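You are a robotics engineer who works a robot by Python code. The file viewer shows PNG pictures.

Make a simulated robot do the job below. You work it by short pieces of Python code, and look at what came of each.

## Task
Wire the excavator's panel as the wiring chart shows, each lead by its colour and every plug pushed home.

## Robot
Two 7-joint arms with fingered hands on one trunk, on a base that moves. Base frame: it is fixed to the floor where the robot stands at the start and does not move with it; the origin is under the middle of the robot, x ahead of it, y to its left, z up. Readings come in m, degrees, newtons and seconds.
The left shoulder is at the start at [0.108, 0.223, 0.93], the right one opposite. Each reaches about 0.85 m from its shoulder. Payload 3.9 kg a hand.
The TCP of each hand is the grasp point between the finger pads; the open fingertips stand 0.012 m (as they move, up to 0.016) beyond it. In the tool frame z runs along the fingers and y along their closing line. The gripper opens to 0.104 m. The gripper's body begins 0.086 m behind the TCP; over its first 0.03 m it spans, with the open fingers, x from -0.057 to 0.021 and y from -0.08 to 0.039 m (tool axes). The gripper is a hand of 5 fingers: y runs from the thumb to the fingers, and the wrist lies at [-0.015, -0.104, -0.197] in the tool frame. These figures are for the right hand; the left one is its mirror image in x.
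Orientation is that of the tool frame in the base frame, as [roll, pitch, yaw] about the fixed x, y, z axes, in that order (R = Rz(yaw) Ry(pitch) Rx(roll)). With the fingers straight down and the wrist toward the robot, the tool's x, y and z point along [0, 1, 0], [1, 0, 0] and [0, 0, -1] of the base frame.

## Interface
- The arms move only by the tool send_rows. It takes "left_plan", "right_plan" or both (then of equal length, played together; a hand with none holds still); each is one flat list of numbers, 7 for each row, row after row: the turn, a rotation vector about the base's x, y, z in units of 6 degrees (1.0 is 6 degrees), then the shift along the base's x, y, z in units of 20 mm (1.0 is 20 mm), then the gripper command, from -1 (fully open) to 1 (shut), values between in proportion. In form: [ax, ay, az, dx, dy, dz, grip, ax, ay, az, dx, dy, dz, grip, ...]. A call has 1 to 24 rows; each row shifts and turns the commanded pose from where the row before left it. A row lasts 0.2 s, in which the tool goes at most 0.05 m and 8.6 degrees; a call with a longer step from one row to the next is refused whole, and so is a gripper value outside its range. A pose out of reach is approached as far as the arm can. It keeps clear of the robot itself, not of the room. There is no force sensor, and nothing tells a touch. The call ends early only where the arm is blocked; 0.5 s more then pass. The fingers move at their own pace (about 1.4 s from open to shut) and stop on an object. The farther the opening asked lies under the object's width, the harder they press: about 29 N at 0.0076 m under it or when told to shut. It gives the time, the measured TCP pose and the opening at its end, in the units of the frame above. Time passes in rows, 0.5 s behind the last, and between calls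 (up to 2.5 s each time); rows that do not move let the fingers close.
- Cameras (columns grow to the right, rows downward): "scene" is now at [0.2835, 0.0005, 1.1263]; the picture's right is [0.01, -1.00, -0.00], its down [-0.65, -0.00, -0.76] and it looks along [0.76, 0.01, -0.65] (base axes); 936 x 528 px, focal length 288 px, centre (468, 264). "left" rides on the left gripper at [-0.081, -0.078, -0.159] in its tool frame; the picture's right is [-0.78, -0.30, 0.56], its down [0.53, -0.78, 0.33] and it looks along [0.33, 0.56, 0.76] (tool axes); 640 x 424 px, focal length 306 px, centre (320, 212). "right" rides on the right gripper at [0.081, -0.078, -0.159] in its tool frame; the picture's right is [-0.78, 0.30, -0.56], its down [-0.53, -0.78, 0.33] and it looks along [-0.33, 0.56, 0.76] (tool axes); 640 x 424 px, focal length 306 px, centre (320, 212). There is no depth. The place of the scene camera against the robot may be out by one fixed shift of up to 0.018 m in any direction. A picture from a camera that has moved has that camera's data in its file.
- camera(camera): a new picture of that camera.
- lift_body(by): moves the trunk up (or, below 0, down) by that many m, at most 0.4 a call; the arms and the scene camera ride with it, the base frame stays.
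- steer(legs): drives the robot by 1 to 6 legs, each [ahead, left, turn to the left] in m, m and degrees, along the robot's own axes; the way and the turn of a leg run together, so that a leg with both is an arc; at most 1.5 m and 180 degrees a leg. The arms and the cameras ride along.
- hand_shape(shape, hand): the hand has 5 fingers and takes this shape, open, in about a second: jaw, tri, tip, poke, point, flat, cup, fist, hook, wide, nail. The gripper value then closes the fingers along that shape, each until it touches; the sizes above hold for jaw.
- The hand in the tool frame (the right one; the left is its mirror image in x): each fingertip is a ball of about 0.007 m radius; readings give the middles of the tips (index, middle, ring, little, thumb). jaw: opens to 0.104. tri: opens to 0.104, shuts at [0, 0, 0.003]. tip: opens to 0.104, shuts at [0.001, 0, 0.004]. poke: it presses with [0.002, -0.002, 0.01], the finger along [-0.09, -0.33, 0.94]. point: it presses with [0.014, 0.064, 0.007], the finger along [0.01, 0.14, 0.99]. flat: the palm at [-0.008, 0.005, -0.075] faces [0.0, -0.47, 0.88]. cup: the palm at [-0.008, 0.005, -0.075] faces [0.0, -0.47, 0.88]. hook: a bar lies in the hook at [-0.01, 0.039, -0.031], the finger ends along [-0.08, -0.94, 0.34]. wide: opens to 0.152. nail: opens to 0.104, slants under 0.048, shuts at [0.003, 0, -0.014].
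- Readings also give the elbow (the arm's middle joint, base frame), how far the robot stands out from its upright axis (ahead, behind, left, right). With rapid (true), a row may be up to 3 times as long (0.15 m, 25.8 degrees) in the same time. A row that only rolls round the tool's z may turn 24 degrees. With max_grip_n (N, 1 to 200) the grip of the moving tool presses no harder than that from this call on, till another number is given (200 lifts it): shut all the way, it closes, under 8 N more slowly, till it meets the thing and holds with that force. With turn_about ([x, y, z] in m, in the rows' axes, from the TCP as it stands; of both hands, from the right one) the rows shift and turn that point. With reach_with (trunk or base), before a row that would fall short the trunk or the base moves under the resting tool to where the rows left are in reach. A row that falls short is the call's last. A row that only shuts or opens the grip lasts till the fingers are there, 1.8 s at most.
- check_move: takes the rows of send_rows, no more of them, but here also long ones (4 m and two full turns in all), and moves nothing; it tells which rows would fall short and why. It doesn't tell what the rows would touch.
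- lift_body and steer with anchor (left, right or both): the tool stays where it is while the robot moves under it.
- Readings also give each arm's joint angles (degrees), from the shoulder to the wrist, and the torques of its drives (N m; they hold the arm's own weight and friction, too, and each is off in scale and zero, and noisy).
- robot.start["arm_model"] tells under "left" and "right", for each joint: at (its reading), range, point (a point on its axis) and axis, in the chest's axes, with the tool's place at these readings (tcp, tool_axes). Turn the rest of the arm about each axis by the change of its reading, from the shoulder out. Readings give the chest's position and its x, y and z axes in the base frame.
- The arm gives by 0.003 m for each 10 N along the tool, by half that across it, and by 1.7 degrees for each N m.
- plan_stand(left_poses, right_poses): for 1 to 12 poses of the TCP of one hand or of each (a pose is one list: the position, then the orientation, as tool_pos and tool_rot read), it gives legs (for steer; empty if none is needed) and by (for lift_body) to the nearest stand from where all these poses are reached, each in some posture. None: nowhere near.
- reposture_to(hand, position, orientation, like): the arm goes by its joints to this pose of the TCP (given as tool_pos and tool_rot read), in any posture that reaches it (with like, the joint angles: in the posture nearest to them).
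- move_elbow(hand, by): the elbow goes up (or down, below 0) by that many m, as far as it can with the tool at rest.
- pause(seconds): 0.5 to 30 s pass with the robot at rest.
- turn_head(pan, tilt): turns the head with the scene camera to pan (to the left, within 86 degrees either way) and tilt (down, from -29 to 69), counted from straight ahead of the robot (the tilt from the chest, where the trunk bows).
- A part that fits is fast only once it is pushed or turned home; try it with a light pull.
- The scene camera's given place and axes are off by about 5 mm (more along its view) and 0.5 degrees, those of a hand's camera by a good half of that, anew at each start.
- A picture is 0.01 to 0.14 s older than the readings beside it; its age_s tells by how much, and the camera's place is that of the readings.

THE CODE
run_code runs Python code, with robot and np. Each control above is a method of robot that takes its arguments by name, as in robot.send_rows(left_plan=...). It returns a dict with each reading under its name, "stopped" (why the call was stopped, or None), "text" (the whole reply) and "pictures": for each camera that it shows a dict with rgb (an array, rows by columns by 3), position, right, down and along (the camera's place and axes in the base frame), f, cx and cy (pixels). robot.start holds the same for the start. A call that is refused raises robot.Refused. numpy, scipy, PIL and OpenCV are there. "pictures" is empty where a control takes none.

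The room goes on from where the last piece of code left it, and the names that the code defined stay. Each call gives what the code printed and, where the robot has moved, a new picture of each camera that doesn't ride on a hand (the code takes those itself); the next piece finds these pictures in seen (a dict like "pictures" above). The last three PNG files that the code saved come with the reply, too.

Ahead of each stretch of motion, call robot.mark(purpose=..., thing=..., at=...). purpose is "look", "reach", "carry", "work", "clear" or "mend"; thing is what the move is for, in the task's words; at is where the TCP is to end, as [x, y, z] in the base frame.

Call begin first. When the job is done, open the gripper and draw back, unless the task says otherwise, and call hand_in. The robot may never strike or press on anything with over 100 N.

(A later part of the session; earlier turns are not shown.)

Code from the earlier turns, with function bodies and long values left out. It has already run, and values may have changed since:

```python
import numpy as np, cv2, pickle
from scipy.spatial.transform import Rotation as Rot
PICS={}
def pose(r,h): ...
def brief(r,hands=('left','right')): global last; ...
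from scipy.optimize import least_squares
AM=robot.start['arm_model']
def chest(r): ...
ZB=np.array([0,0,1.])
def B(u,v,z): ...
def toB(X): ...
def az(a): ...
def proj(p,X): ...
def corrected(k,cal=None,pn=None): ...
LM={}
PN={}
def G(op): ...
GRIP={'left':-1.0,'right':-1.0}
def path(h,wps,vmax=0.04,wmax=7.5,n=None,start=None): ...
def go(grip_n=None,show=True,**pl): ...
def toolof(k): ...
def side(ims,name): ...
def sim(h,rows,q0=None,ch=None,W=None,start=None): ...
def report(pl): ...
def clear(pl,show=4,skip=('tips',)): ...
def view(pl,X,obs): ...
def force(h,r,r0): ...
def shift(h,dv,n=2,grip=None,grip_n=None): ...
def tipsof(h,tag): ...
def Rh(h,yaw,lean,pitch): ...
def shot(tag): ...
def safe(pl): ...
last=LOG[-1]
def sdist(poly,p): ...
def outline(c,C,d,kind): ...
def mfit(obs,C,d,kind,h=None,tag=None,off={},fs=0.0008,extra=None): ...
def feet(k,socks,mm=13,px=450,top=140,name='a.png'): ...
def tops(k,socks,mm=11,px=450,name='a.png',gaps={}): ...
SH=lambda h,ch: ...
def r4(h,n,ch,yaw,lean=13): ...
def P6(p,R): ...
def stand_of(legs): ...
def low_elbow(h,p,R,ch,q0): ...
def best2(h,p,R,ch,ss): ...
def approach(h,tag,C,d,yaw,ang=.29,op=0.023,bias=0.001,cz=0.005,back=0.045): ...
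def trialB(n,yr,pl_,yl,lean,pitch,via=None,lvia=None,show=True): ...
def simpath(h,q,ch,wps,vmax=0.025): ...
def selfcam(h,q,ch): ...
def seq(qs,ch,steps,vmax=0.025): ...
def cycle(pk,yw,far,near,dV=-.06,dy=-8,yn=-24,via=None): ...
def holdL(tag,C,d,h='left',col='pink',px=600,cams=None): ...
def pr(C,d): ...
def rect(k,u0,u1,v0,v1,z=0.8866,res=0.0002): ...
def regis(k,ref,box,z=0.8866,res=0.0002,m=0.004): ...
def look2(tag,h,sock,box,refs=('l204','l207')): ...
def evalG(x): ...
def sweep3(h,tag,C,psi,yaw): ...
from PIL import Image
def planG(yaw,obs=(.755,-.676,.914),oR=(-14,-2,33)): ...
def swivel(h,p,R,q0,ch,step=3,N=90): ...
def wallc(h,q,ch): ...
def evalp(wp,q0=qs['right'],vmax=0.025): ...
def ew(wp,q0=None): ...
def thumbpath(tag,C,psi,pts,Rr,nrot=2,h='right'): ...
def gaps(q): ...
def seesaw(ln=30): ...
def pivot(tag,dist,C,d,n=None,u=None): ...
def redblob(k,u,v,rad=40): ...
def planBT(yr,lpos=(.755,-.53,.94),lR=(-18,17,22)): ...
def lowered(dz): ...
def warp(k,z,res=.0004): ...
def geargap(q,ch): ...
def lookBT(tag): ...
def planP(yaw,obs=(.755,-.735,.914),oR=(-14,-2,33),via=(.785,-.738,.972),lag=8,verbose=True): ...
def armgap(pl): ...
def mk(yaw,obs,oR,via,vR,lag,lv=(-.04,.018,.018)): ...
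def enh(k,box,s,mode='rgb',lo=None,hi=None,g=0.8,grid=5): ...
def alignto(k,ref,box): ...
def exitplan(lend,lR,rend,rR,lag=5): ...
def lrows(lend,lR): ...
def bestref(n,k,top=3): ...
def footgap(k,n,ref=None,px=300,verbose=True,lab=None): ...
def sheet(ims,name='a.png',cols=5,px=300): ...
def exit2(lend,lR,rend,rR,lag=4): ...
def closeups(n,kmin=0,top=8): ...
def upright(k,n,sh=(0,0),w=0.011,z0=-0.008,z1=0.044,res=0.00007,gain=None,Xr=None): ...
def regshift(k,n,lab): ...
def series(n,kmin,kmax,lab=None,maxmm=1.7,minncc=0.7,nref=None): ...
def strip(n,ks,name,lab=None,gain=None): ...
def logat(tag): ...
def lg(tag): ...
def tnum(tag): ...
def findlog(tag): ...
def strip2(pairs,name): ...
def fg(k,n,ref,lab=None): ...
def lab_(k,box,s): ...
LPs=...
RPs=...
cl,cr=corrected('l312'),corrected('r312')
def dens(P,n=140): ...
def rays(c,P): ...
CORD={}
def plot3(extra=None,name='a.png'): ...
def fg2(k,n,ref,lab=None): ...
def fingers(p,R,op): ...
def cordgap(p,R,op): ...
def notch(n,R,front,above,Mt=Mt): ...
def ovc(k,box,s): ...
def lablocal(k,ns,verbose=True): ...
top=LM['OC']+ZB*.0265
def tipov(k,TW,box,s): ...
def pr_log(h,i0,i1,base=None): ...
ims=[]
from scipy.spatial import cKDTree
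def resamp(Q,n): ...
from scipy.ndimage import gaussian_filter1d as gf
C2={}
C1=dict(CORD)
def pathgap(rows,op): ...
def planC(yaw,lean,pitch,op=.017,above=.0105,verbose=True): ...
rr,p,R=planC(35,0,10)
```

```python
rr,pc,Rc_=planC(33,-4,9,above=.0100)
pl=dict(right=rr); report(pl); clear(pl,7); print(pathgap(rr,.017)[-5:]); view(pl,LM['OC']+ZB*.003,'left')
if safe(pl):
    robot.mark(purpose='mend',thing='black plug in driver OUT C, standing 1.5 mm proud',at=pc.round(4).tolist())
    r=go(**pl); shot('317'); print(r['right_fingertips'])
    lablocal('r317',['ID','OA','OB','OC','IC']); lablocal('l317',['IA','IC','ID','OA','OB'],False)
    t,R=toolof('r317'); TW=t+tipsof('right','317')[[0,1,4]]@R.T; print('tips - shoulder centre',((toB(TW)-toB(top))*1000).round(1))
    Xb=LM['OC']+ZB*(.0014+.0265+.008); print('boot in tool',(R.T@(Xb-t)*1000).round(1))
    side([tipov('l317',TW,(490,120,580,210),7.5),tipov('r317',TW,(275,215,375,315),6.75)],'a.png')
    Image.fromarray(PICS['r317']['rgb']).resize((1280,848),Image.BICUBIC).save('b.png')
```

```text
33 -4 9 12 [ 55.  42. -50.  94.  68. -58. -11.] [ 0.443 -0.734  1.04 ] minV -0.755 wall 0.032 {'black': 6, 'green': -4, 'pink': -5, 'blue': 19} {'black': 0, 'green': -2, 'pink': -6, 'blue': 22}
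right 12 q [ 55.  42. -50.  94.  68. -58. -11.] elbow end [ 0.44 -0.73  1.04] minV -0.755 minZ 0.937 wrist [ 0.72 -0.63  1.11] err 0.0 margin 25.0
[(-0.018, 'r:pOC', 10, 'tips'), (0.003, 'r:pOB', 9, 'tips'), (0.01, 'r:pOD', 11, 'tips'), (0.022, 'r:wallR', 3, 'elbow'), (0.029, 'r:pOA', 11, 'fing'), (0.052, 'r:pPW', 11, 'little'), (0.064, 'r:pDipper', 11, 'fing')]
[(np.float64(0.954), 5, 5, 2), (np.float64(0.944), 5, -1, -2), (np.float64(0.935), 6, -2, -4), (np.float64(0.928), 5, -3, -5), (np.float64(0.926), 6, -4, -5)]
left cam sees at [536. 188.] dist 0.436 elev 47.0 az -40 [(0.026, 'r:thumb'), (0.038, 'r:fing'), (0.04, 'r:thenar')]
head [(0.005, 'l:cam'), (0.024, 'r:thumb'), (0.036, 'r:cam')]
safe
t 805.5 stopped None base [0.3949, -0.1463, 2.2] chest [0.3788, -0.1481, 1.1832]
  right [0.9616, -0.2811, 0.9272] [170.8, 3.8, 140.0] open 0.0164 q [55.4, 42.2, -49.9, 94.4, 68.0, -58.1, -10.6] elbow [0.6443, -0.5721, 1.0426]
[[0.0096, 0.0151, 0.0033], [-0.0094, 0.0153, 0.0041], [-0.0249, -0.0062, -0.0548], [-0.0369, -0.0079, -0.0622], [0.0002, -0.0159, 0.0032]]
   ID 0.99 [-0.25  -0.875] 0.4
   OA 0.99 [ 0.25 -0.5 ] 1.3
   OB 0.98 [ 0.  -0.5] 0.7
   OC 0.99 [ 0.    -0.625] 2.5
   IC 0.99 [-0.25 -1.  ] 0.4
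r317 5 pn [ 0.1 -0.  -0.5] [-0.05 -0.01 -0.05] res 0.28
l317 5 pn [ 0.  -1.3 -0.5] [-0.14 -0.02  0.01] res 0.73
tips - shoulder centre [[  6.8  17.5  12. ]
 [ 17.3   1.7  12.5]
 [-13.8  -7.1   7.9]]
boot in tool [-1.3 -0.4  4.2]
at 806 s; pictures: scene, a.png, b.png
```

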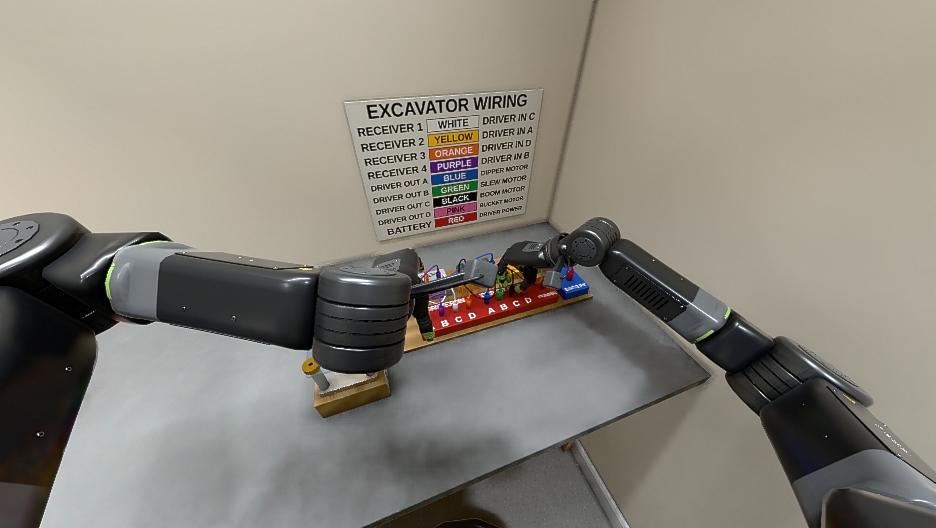

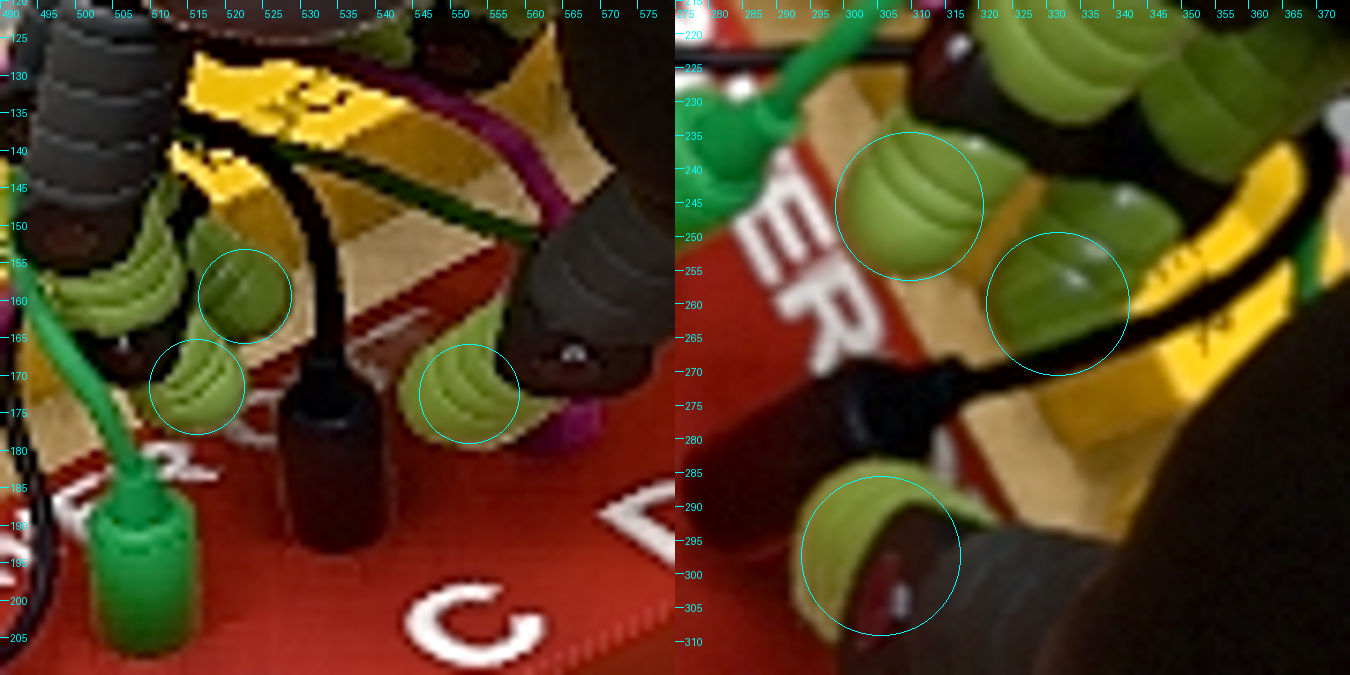

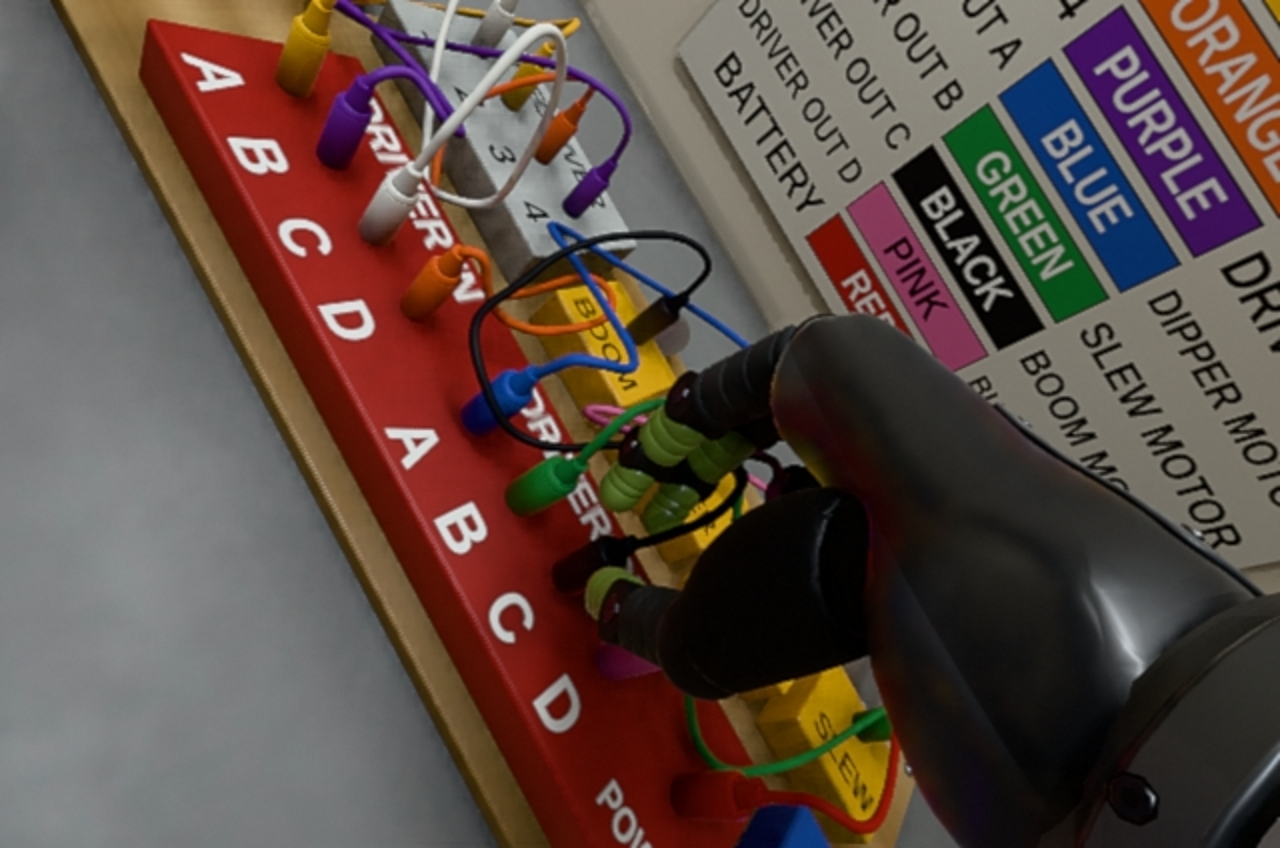

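```python
p,R=pose(last,'right'); r0=last
rows=np.zeros((5,7)); rows[:,6]=1; rows[0,6]=G(.008)
rows[:,3:6]=np.array([B(-.0007,-.0016,-.001),B(0,0,0),B(-.0003,0,-.003),B(-.0004,0,-.004),B(-.0003,0,-.003)])/0.02
pl=dict(right=rows)
def lookC(tag):
    shot(tag); lablocal('r'+tag,['ID','OA','OB','IC'],False); PN['l'+tag]=np.zeros(6); lablocal('l'+tag,['IA','IC','ID','OA','OB'],False)
    for c in 'rl': footgap(c+tag,'OC',lab=(-0.036,-0.014),ref={'r':'r199','l':'l79'}[c])
    t,R=toolof('r'+tag); TW=t+tipsof('right',tag)[[0,1,4]]@R.T; print('tips - shoulder centre',((toB(TW)-toB(top))*1000).round(1).tolist())
if safe(pl):
    robot.mark(purpose='work',thing='black plug home in driver OUT C',at=(p+B(-.001,-.0016,-.006)).round(4).tolist())
    r=go(grip_n=9,**pl); print((toB(pose(r,'right')[0])-toB(p))*1000,force('right',r,r0),np.array(r['right_fingertips'])[[0,1,4]].tolist())
    lookC('318')
    side([upright(k,'OC',gain=140,z0=-.012) for k in('r317','r318','l312','l317','l318')],'a.png')
```

```text
safe
t 810.6 stopped None base [0.3948, -0.1464, 2.2] chest [0.3765, -0.1491, 1.1833]
  right [0.9595, -0.2849, 0.9207] [170.5, 4.0, 140.1] open 0.0 q [54.4, 42.5, -49.8, 94.5, 67.8, -57.0, -11.1] elbow [0.638, -0.5715, 1.0381]
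[-3.1403 -2.9981 -6.5   ] (array([-6.3, -1.3,  9.8]), array([-3.47, -1.11, -3.28, -2.22, -0.34, -0.48, -0.16])) [[0.0097, 0.0029, 0.0044], [-0.01, -0.001, 0.0021], [-0.0008, -0.0034, 0.0024]]
r318 4 pn [-0.5  0.6 -0.1] [-0.01  0.02  0.01] res 0.21
l318 5 pn [ 0.3 -0.1 -0.2] [-0.03 -0.03  0.09] res 0.99
OC r318 ref r199 ncc 0.98 shift [-0.25 -0.75] gap mm 0.9 mm/px 1.1
OC l318 ref l79 ncc 0.99 shift [0.125 0.125] gap mm 0.9 mm/px 2.1
tips - shoulder centre [[-5.7, 9.5, 3.3], [1.3, -9.2, 6.3], [-5.6, -2.8, 5.0]]
at 811 s; pictures: scene, a.png
```

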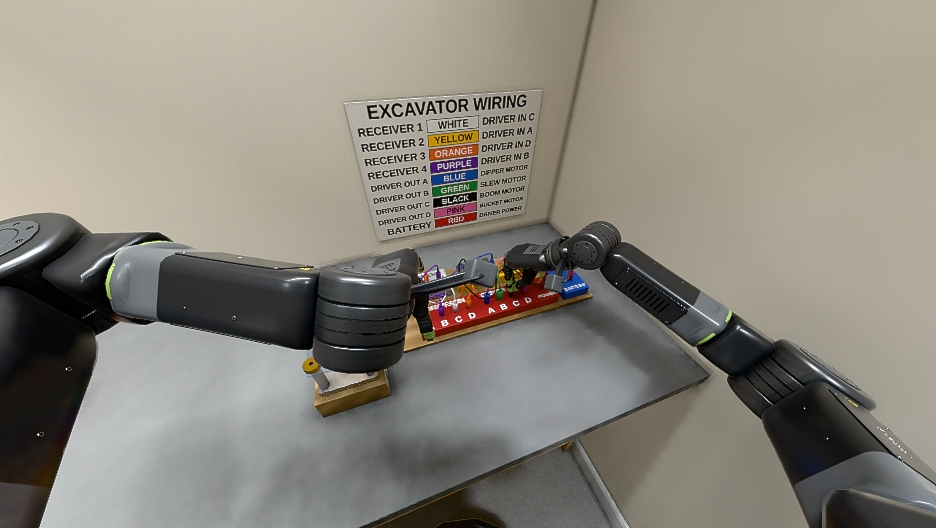

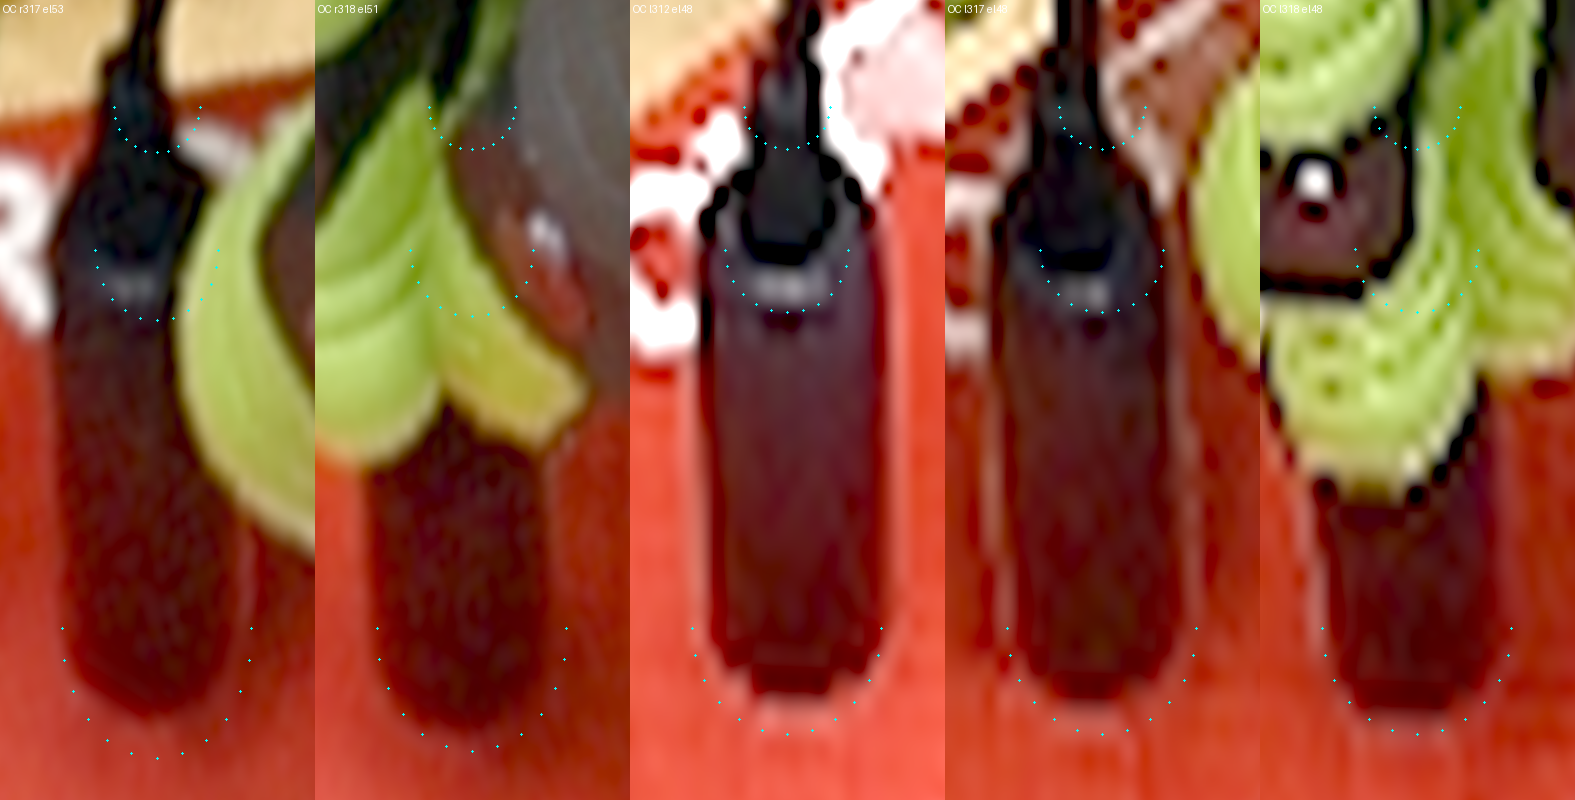

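```python
p,R=pose(last,'right')
rows=np.zeros((3,7)); rows[:,6]=[G(.005),G(.005),G(.0012)]
rows[0,3:6]=(ZB*.005-az(33)*.0006)/.02; rows[1,3:6]=(ZB*.002-az(33)*.0006)/.02
robot.mark(purpose='mend',thing='grip on the black plug in driver OUT C',at=(p+ZB*.002).round(4).tolist())
r=go(grip_n=25,right=rows); print((toB(pose(r,'right')[0])-toB(p))*1000,force('right',r,r0),np.array(r['right_fingertips'])[[0,1,4]].tolist())
lookC('319')
t,R=toolof('r319'); TW=t+tipsof('right','319')[[0,1,4]]@R.T
side([upright(k,'OC',gain=140,z0=-.012) for k in('r317','r318','r319','l317','l318','l319')],'a.png')
side([tipov('l319',TW,(490,120,580,210),7.5),tipov('r319',TW,(275,215,375,315),6.75)],'b.png')
```

```text
t 812.9 stopped None base [0.3949, -0.1463, 2.2] chest [0.3788, -0.1484, 1.183]
  right [0.961, -0.2855, 0.9229] [170.9, 3.8, 140.0] open 0.0 q [54.7, 42.7, -49.7, 94.7, 68.0, -57.6, -11.0] elbow [0.639, -0.572, 1.0386]
[ 1.2519 -1.0211  2.2   ] (array([ 0.7, -0.3,  1.8]), array([-1.05,  0.  , -1.1 , -0.21,  0.22, -0.3 , -0.02])) [[0.0088, 0.0066, 0.0045], [-0.0092, 0.0013, 0.0038], [-0.0006, -0.0099, 0.0027]]
r319 4 pn [-1.1  0.6 -1.1] [ 0.02  0.09 -0.07] res 0.27
l319 5 pn [ 0.8 -0.5 -0.6] [-0.07 -0.06  0.08] res 0.83
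OC r319 ref r199 ncc 0.98 shift [-0.25  -0.625] gap mm 0.9 mm/px 1.2
OC l319 ref l79 ncc 0.99 shift [ 0.    -0.125] gap mm -0.3 mm/px 2.1
tips - shoulder centre [[-2.2, 9.8, 5.4], [3.0, -8.2, 6.4], [-11.0, -7.1, 5.2]]
at 814 s; pictures: scene, a.png, b.png
```

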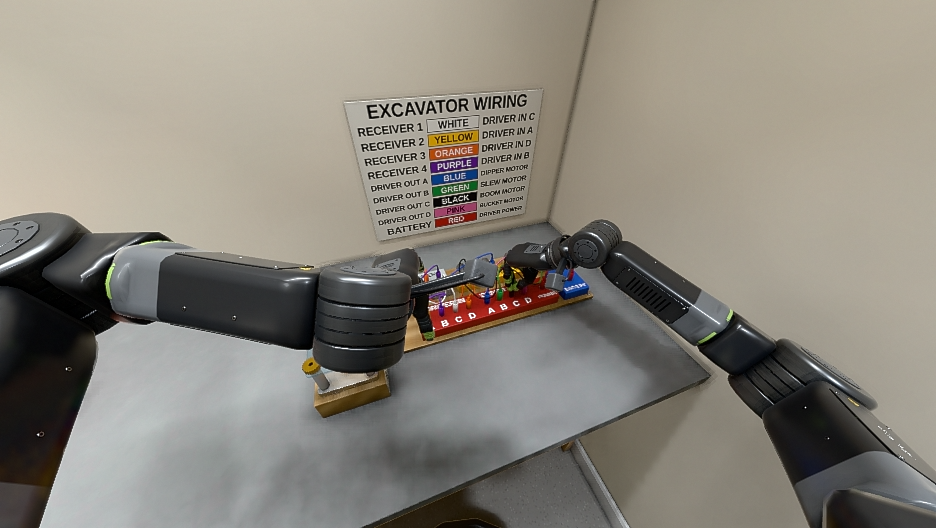

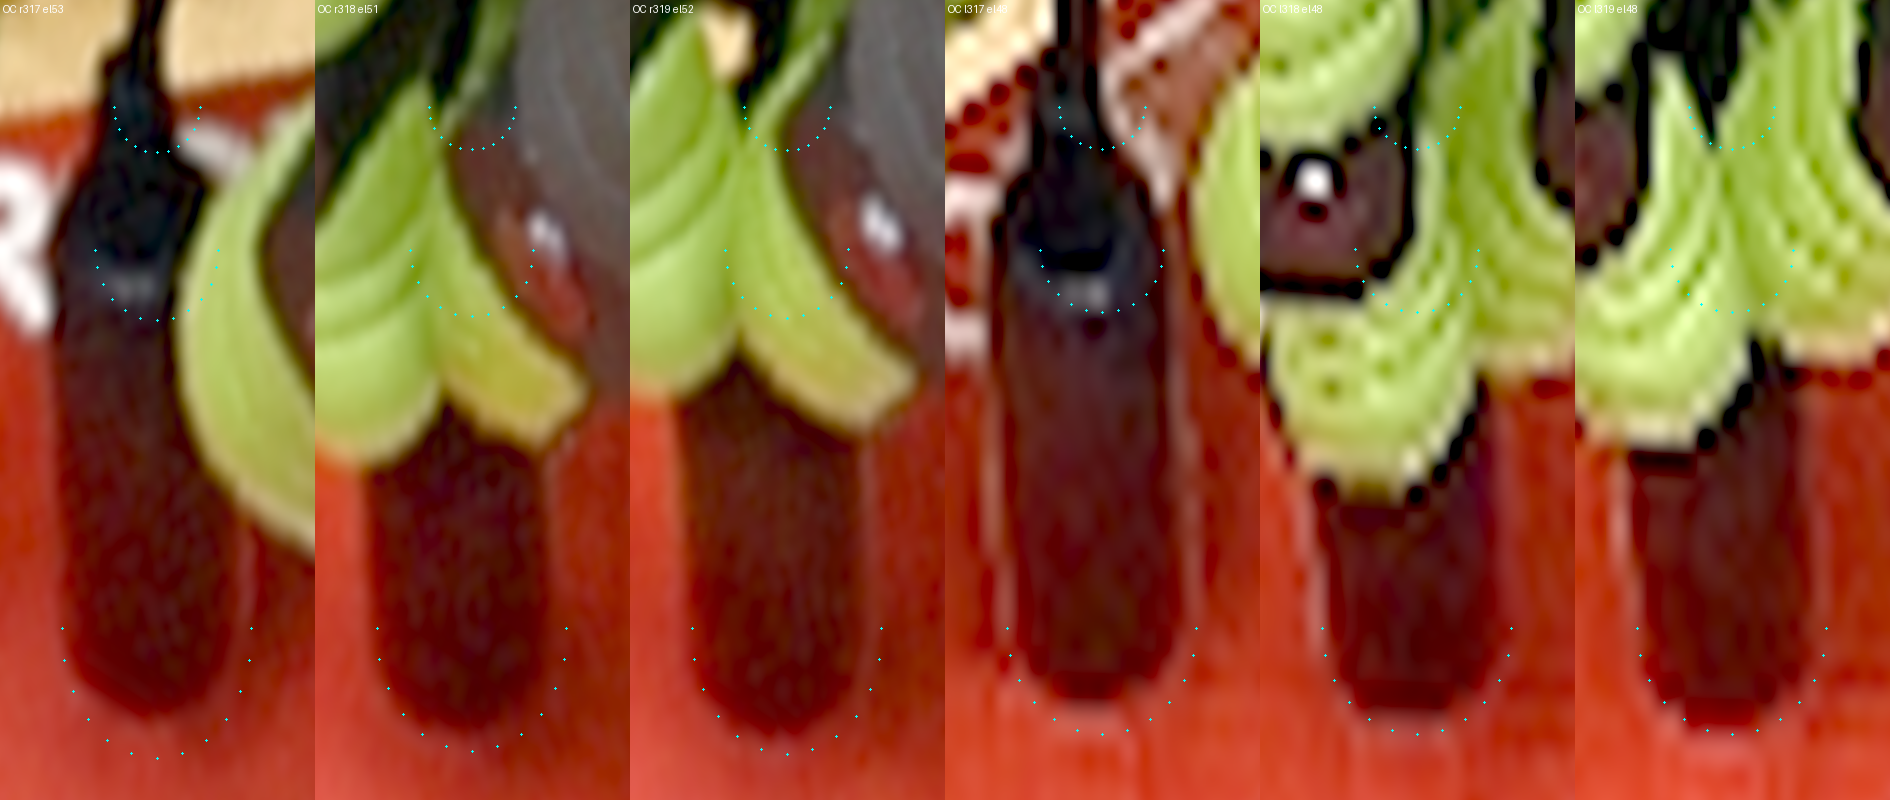

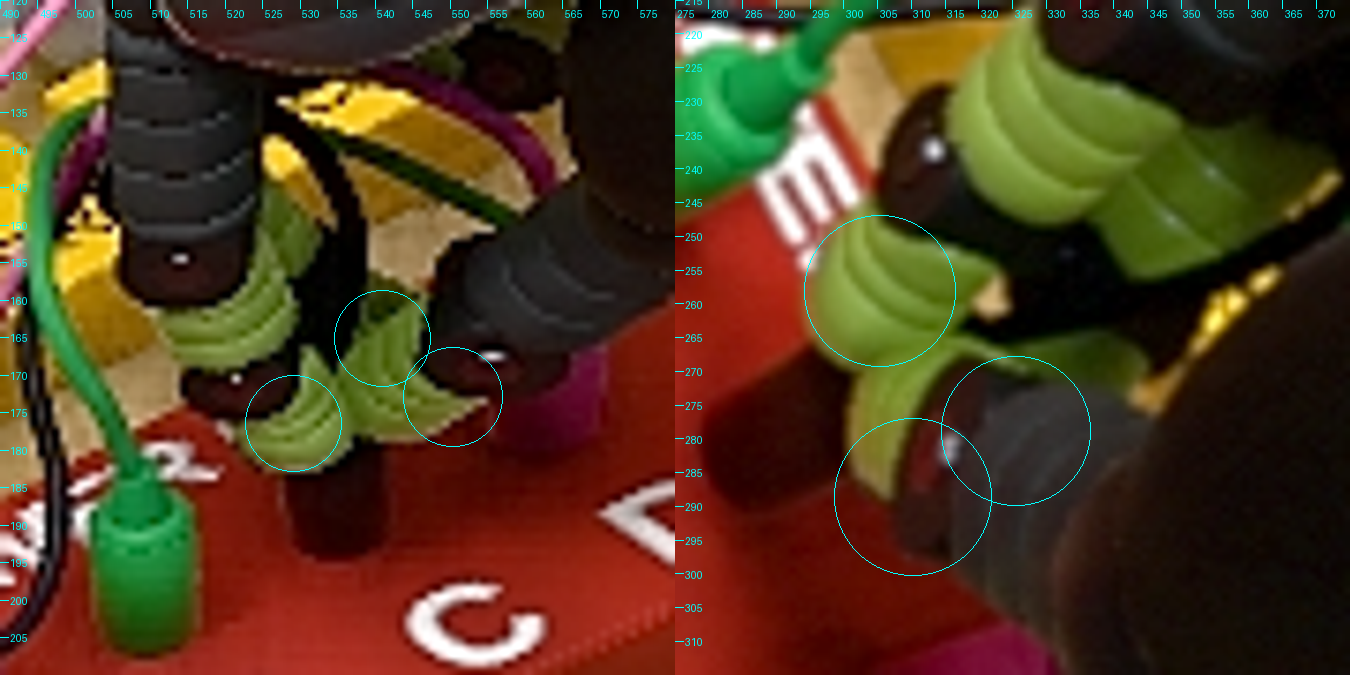

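```python
r=robot.pause(seconds=0.5); brief(r,('right',)); print(force('right',r,r0),np.array(r['right_fingertips'])[[0,1,4]].tolist())
lookC('320')
t,R=toolof('r320'); TW=t+tipsof('right','320')[[0,1,4]]@R.T
side([tipov('l320',TW,(505,140,570,205),10.4),tipov('r320',TW,(275,230,355,310),8.45)],'b.png')
print('axis in tool',(R.T@(top+ZB*.006-t)*1000).round(1))
```

```text
t 816.2 stopped None base [0.3949, -0.1463, 2.2] chest [0.3785, -0.1483, 1.183]
  right [0.9608, -0.2838, 0.9227] [170.9, 3.8, 140.0] open 0.0 q [54.7, 42.7, -49.7, 94.6, 68.1, -57.6, -11.0] elbow [0.639, -0.572, 1.0386]
(array([-1.9,  0.2,  2. ]), array([-0.33, -0.07, -0.72, -0.75, -0.16, -0.16, -0.08])) [[0.0096, 0.0034, 0.0039], [-0.009, -0.0009, 0.004], [0.0, -0.0038, 0.0021]]
r320 4 pn [-1.   0.6 -1.2] [ 0.03  0.09 -0.07] res 0.22
l320 5 pn [ 0.8 -0.5 -0.6] [-0.07 -0.06  0.08] res 0.83
OC r320 ref r199 ncc 0.98 shift [-0.25  -0.625] gap mm 0.7 mm/px 1.2
OC l320 ref l79 ncc 0.99 shift [-0.125 -0.125] gap mm 0.1 mm/px 2.1
tips - shoulder centre [[-5.1, 8.7, 5.5], [1.4, -9.3, 6.0], [-6.2, -3.3, 6.8]]
axis in tool [-0.5  3.   4. ]
at 817 s; pictures: scene, b.png
```

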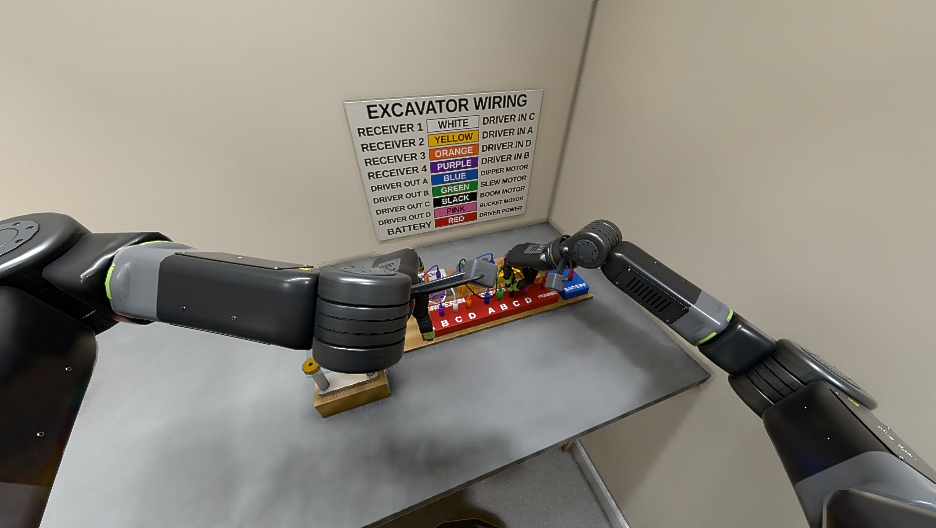

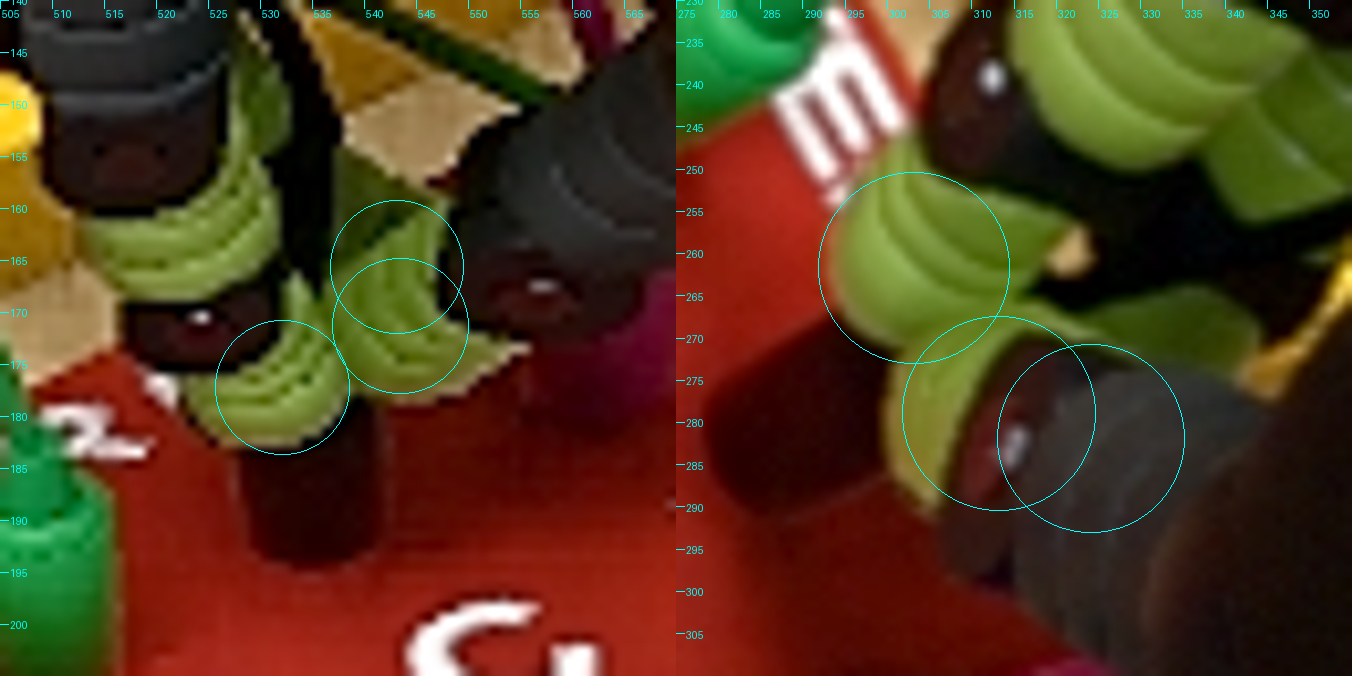

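```python
p,R=pose(last,'right')
robot.mark(purpose='work',thing='black plug home in driver OUT C',at=(p-ZB*.002).round(4).tolist())
r=shift('right',B(-.0028,0,-.0125),n=4); print(force('right',r,r0))
lookC('321')
side([upright(k,'OC',gain=140,z0=-.012) for k in('r317','r320','r321','l317','l320','l321')],'a.png')
```

```text
t 818.5 stopped None base [0.3948, -0.1463, 2.2] chest [0.377, -0.1481, 1.183]
 moved mm [-4.5  0.  -2.3] asked [ -2.8  -0.  -12.5] F (array([-0.7, -0.9, 12.2]), array([-6.59,  0.03, -4.92, -1.96, -0.17, -1.13, -0.07])) open 0.0 [[0.0086, 0.0011, 0.0027], [-0.0096, -0.0022, 0.0021], [-0.0018, -0.003, 0.0019]]
(array([-2.6, -0.7, 14.3]), array([-6.92, -0.04, -5.64, -2.71, -0.33, -1.29, -0.15]))
r321 4 pn [ 0.1 -0.2 -1.1] [-0.05  0.02 -0.05] res 0.17
l321 5 pn [ 0.3 -1.  -0.6] [-0.09 -0.02  0.01] res 0.15
OC r321 ref r199 ncc 0.98 shift [-0.25  -0.625] gap mm 0.2 mm/px 1.1
OC l321 ref l79 ncc 0.99 shift [ 0.125 -0.125] gap mm -0.2 mm/px 2.1
tips - shoulder centre [[-11.4, 6.0, 2.1], [-4.5, -11.2, 3.4], [-9.3, -5.0, 2.9]]
at 819 s; pictures: scene, a.png
```

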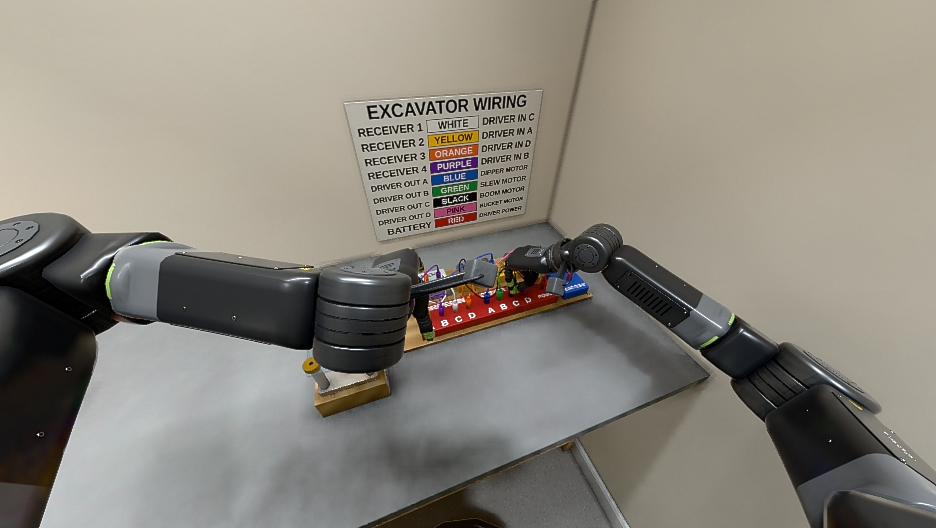

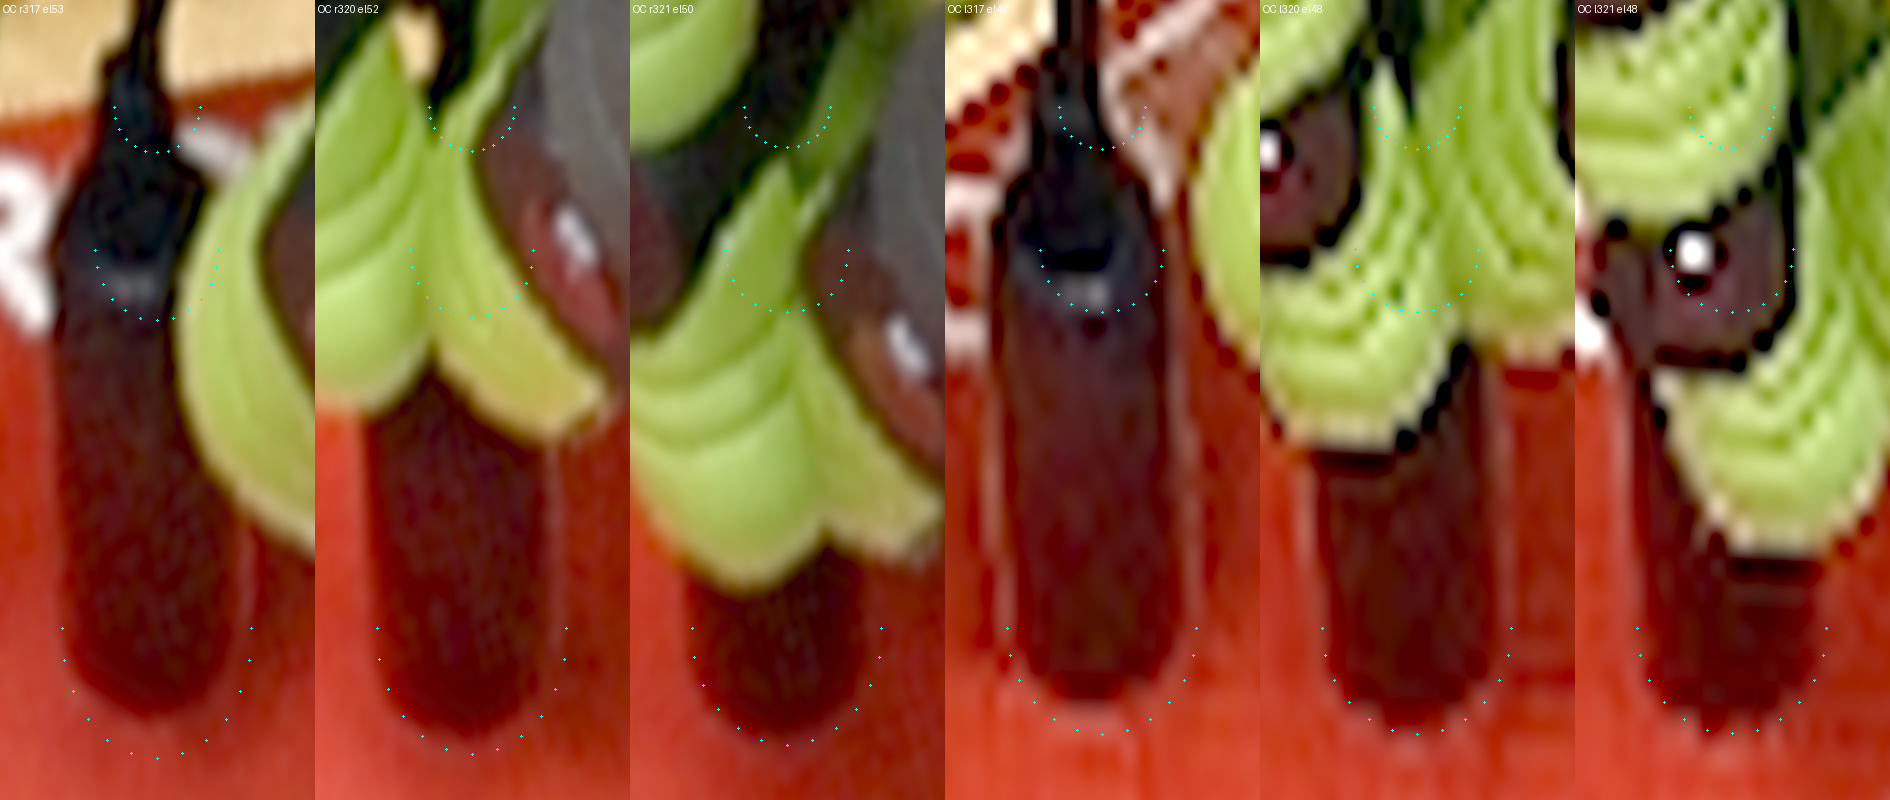

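```python
t,Rt=toolof('r321'); Rb=Rh('right',31,0,3)
tg=LM['OC']+ZB*.0178-Rb@np.array([0,.0006,.0035])
a=np.zeros((3,7)); a[:,6]=[GRIP['right'],GRIP['right'],G(.021)]
a[0,3:6]=B(.0012,0,.008)/.02; a[1,3:6]=B(.0012,0,.0085)/.02
# unloaded pose = pose seen in 320, shifted by the rows since
t0,R0_=toolof('r320'); t1=t0+B(-.0028,0,-.0125)+B(.0024,0,.0165)+B(.001,0,.0015)
g0=GRIP['right']; GRIP['right']=G(.021)
b=path('right',[(tg+ZB*.016,Rb,G(.021),0.006),(tg,Rb,G(.021),0.007)],wmax=4,start=(t1,R0_)); GRIP['right']=g0
rows=np.vstack([a,b]); pl=dict(right=rows); report(pl); clear(pl,5); print(toB(tg-t1)*1000,cordgap(tg,Rb,.021)); print(rows.round(2))
if safe(pl):
    robot.mark(purpose='mend',thing='body of the black plug in driver OUT C',at=tg.round(4).tolist())
    r=go(**pl); print(force('right',r,r0),np.array(r['right_fingertips'])[[0,1,4]].tolist())
    lookC('322'); t,R=toolof('r322'); TW=t+tipsof('right','322')[[0,1,4]]@R.T; print('axis in tool',(R.T@(LM['OC']+ZB*.0178-t)*1000).round(1),(R.T@-ZB).round(3))
    side([upright(k,'OC',gain=140,z0=-.012) for k in('r317','r321','r322','l317','l321','l322')],'a.png')
    side([tipov('l322',TW,(490,130,580,220),7.5),tipov('r322',TW,(275,215,375,315),6.75)],'b.png')
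```

```text
right 9 q [ 58.  40. -51.  90.  69. -63.  -9.] elbow end [ 0.46 -0.73  1.05] minV -0.738 minZ 1.041 wrist [ 0.74 -0.63  1.11] err 0.0 margin 49.0
[(-0.018, 'r:pOC', 0, 'tips'), (0.006, 'r:pOD', 0, 'tips'), (0.007, 'r:pOB', 8, 'tips'), (0.027, 'r:pOA', 8, 'fing'), (0.039, 'r:wallR', 2, 'elbow')]
[  2.1309   0.9445 -20.1924] {'black': -6, 'green': -7, 'pink': -11, 'blue': 15}
[[ 0.    0.    0.    0.06  0.02  0.4   0.98]
 [ 0.    0.    0.    0.06  0.02  0.43  0.98]
 [ 0.    0.    0.    0.    0.    0.    0.6 ]
 [-0.09  0.28 -0.07  0.03  0.03 -0.02  0.6 ]
 [-0.16  0.51 -0.13  0.05  0.04 -0.1   0.6 ]
 [-0.11  0.34 -0.09  0.01  0.01 -0.14  0.6 ]
 [ 0.    0.    0.    0.    0.   -0.24  0.6 ]
 [ 0.    0.    0.    0.    0.   -0.33  0.6 ]
 [ 0.    0.    0.    0.    0.   -0.17  0.6 ]]
safe
t 824.2 stopped None base [0.3949, -0.1463, 2.2] chest [0.3792, -0.1486, 1.1818]
  right [0.9614, -0.2843, 0.9066] [177.3, 0.3, 138.4] open 0.0211 q [57.1, 39.4, -51.5, 89.6, 68.4, -63.4, -8.9] elbow [0.654, -0.5574, 1.04]
(array([-3.6, -1.6,  2.2]), array([ 0.25, -1.42, -0.94, -0.44, -0.03,  0.01,  0.01])) [[0.0083, 0.018, 0.0041], [-0.0092, 0.0177, 0.0034], [-0.0003, -0.0179, 0.0023]]
r322 4 pn [ 0.5  0.  -0.4] [ 0.01 -0.01 -0.05] res 0.1
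l322 5 pn [-0.1 -0.4 -0.7] [-0.09  0.02  0.08] res 0.76
OC r322 ref r199 ncc 0.97 shift [-0.125 -0.5  ] gap mm 2.1 mm/px 1.2
OC l322 ref l79 ncc 0.99 shift [0.    0.125] gap mm 1.8 mm/px 2.1
tips - shoulder centre [[8.8, 16.1, -9.5], [17.5, 1.0, -8.7], [-17.7, -9.7, -9.5]]
axis in tool [-1.1  2.2  2.6] [ 0.005 -0.051  0.999]
at 825 s; pictures: scene, a.png, b.png
```

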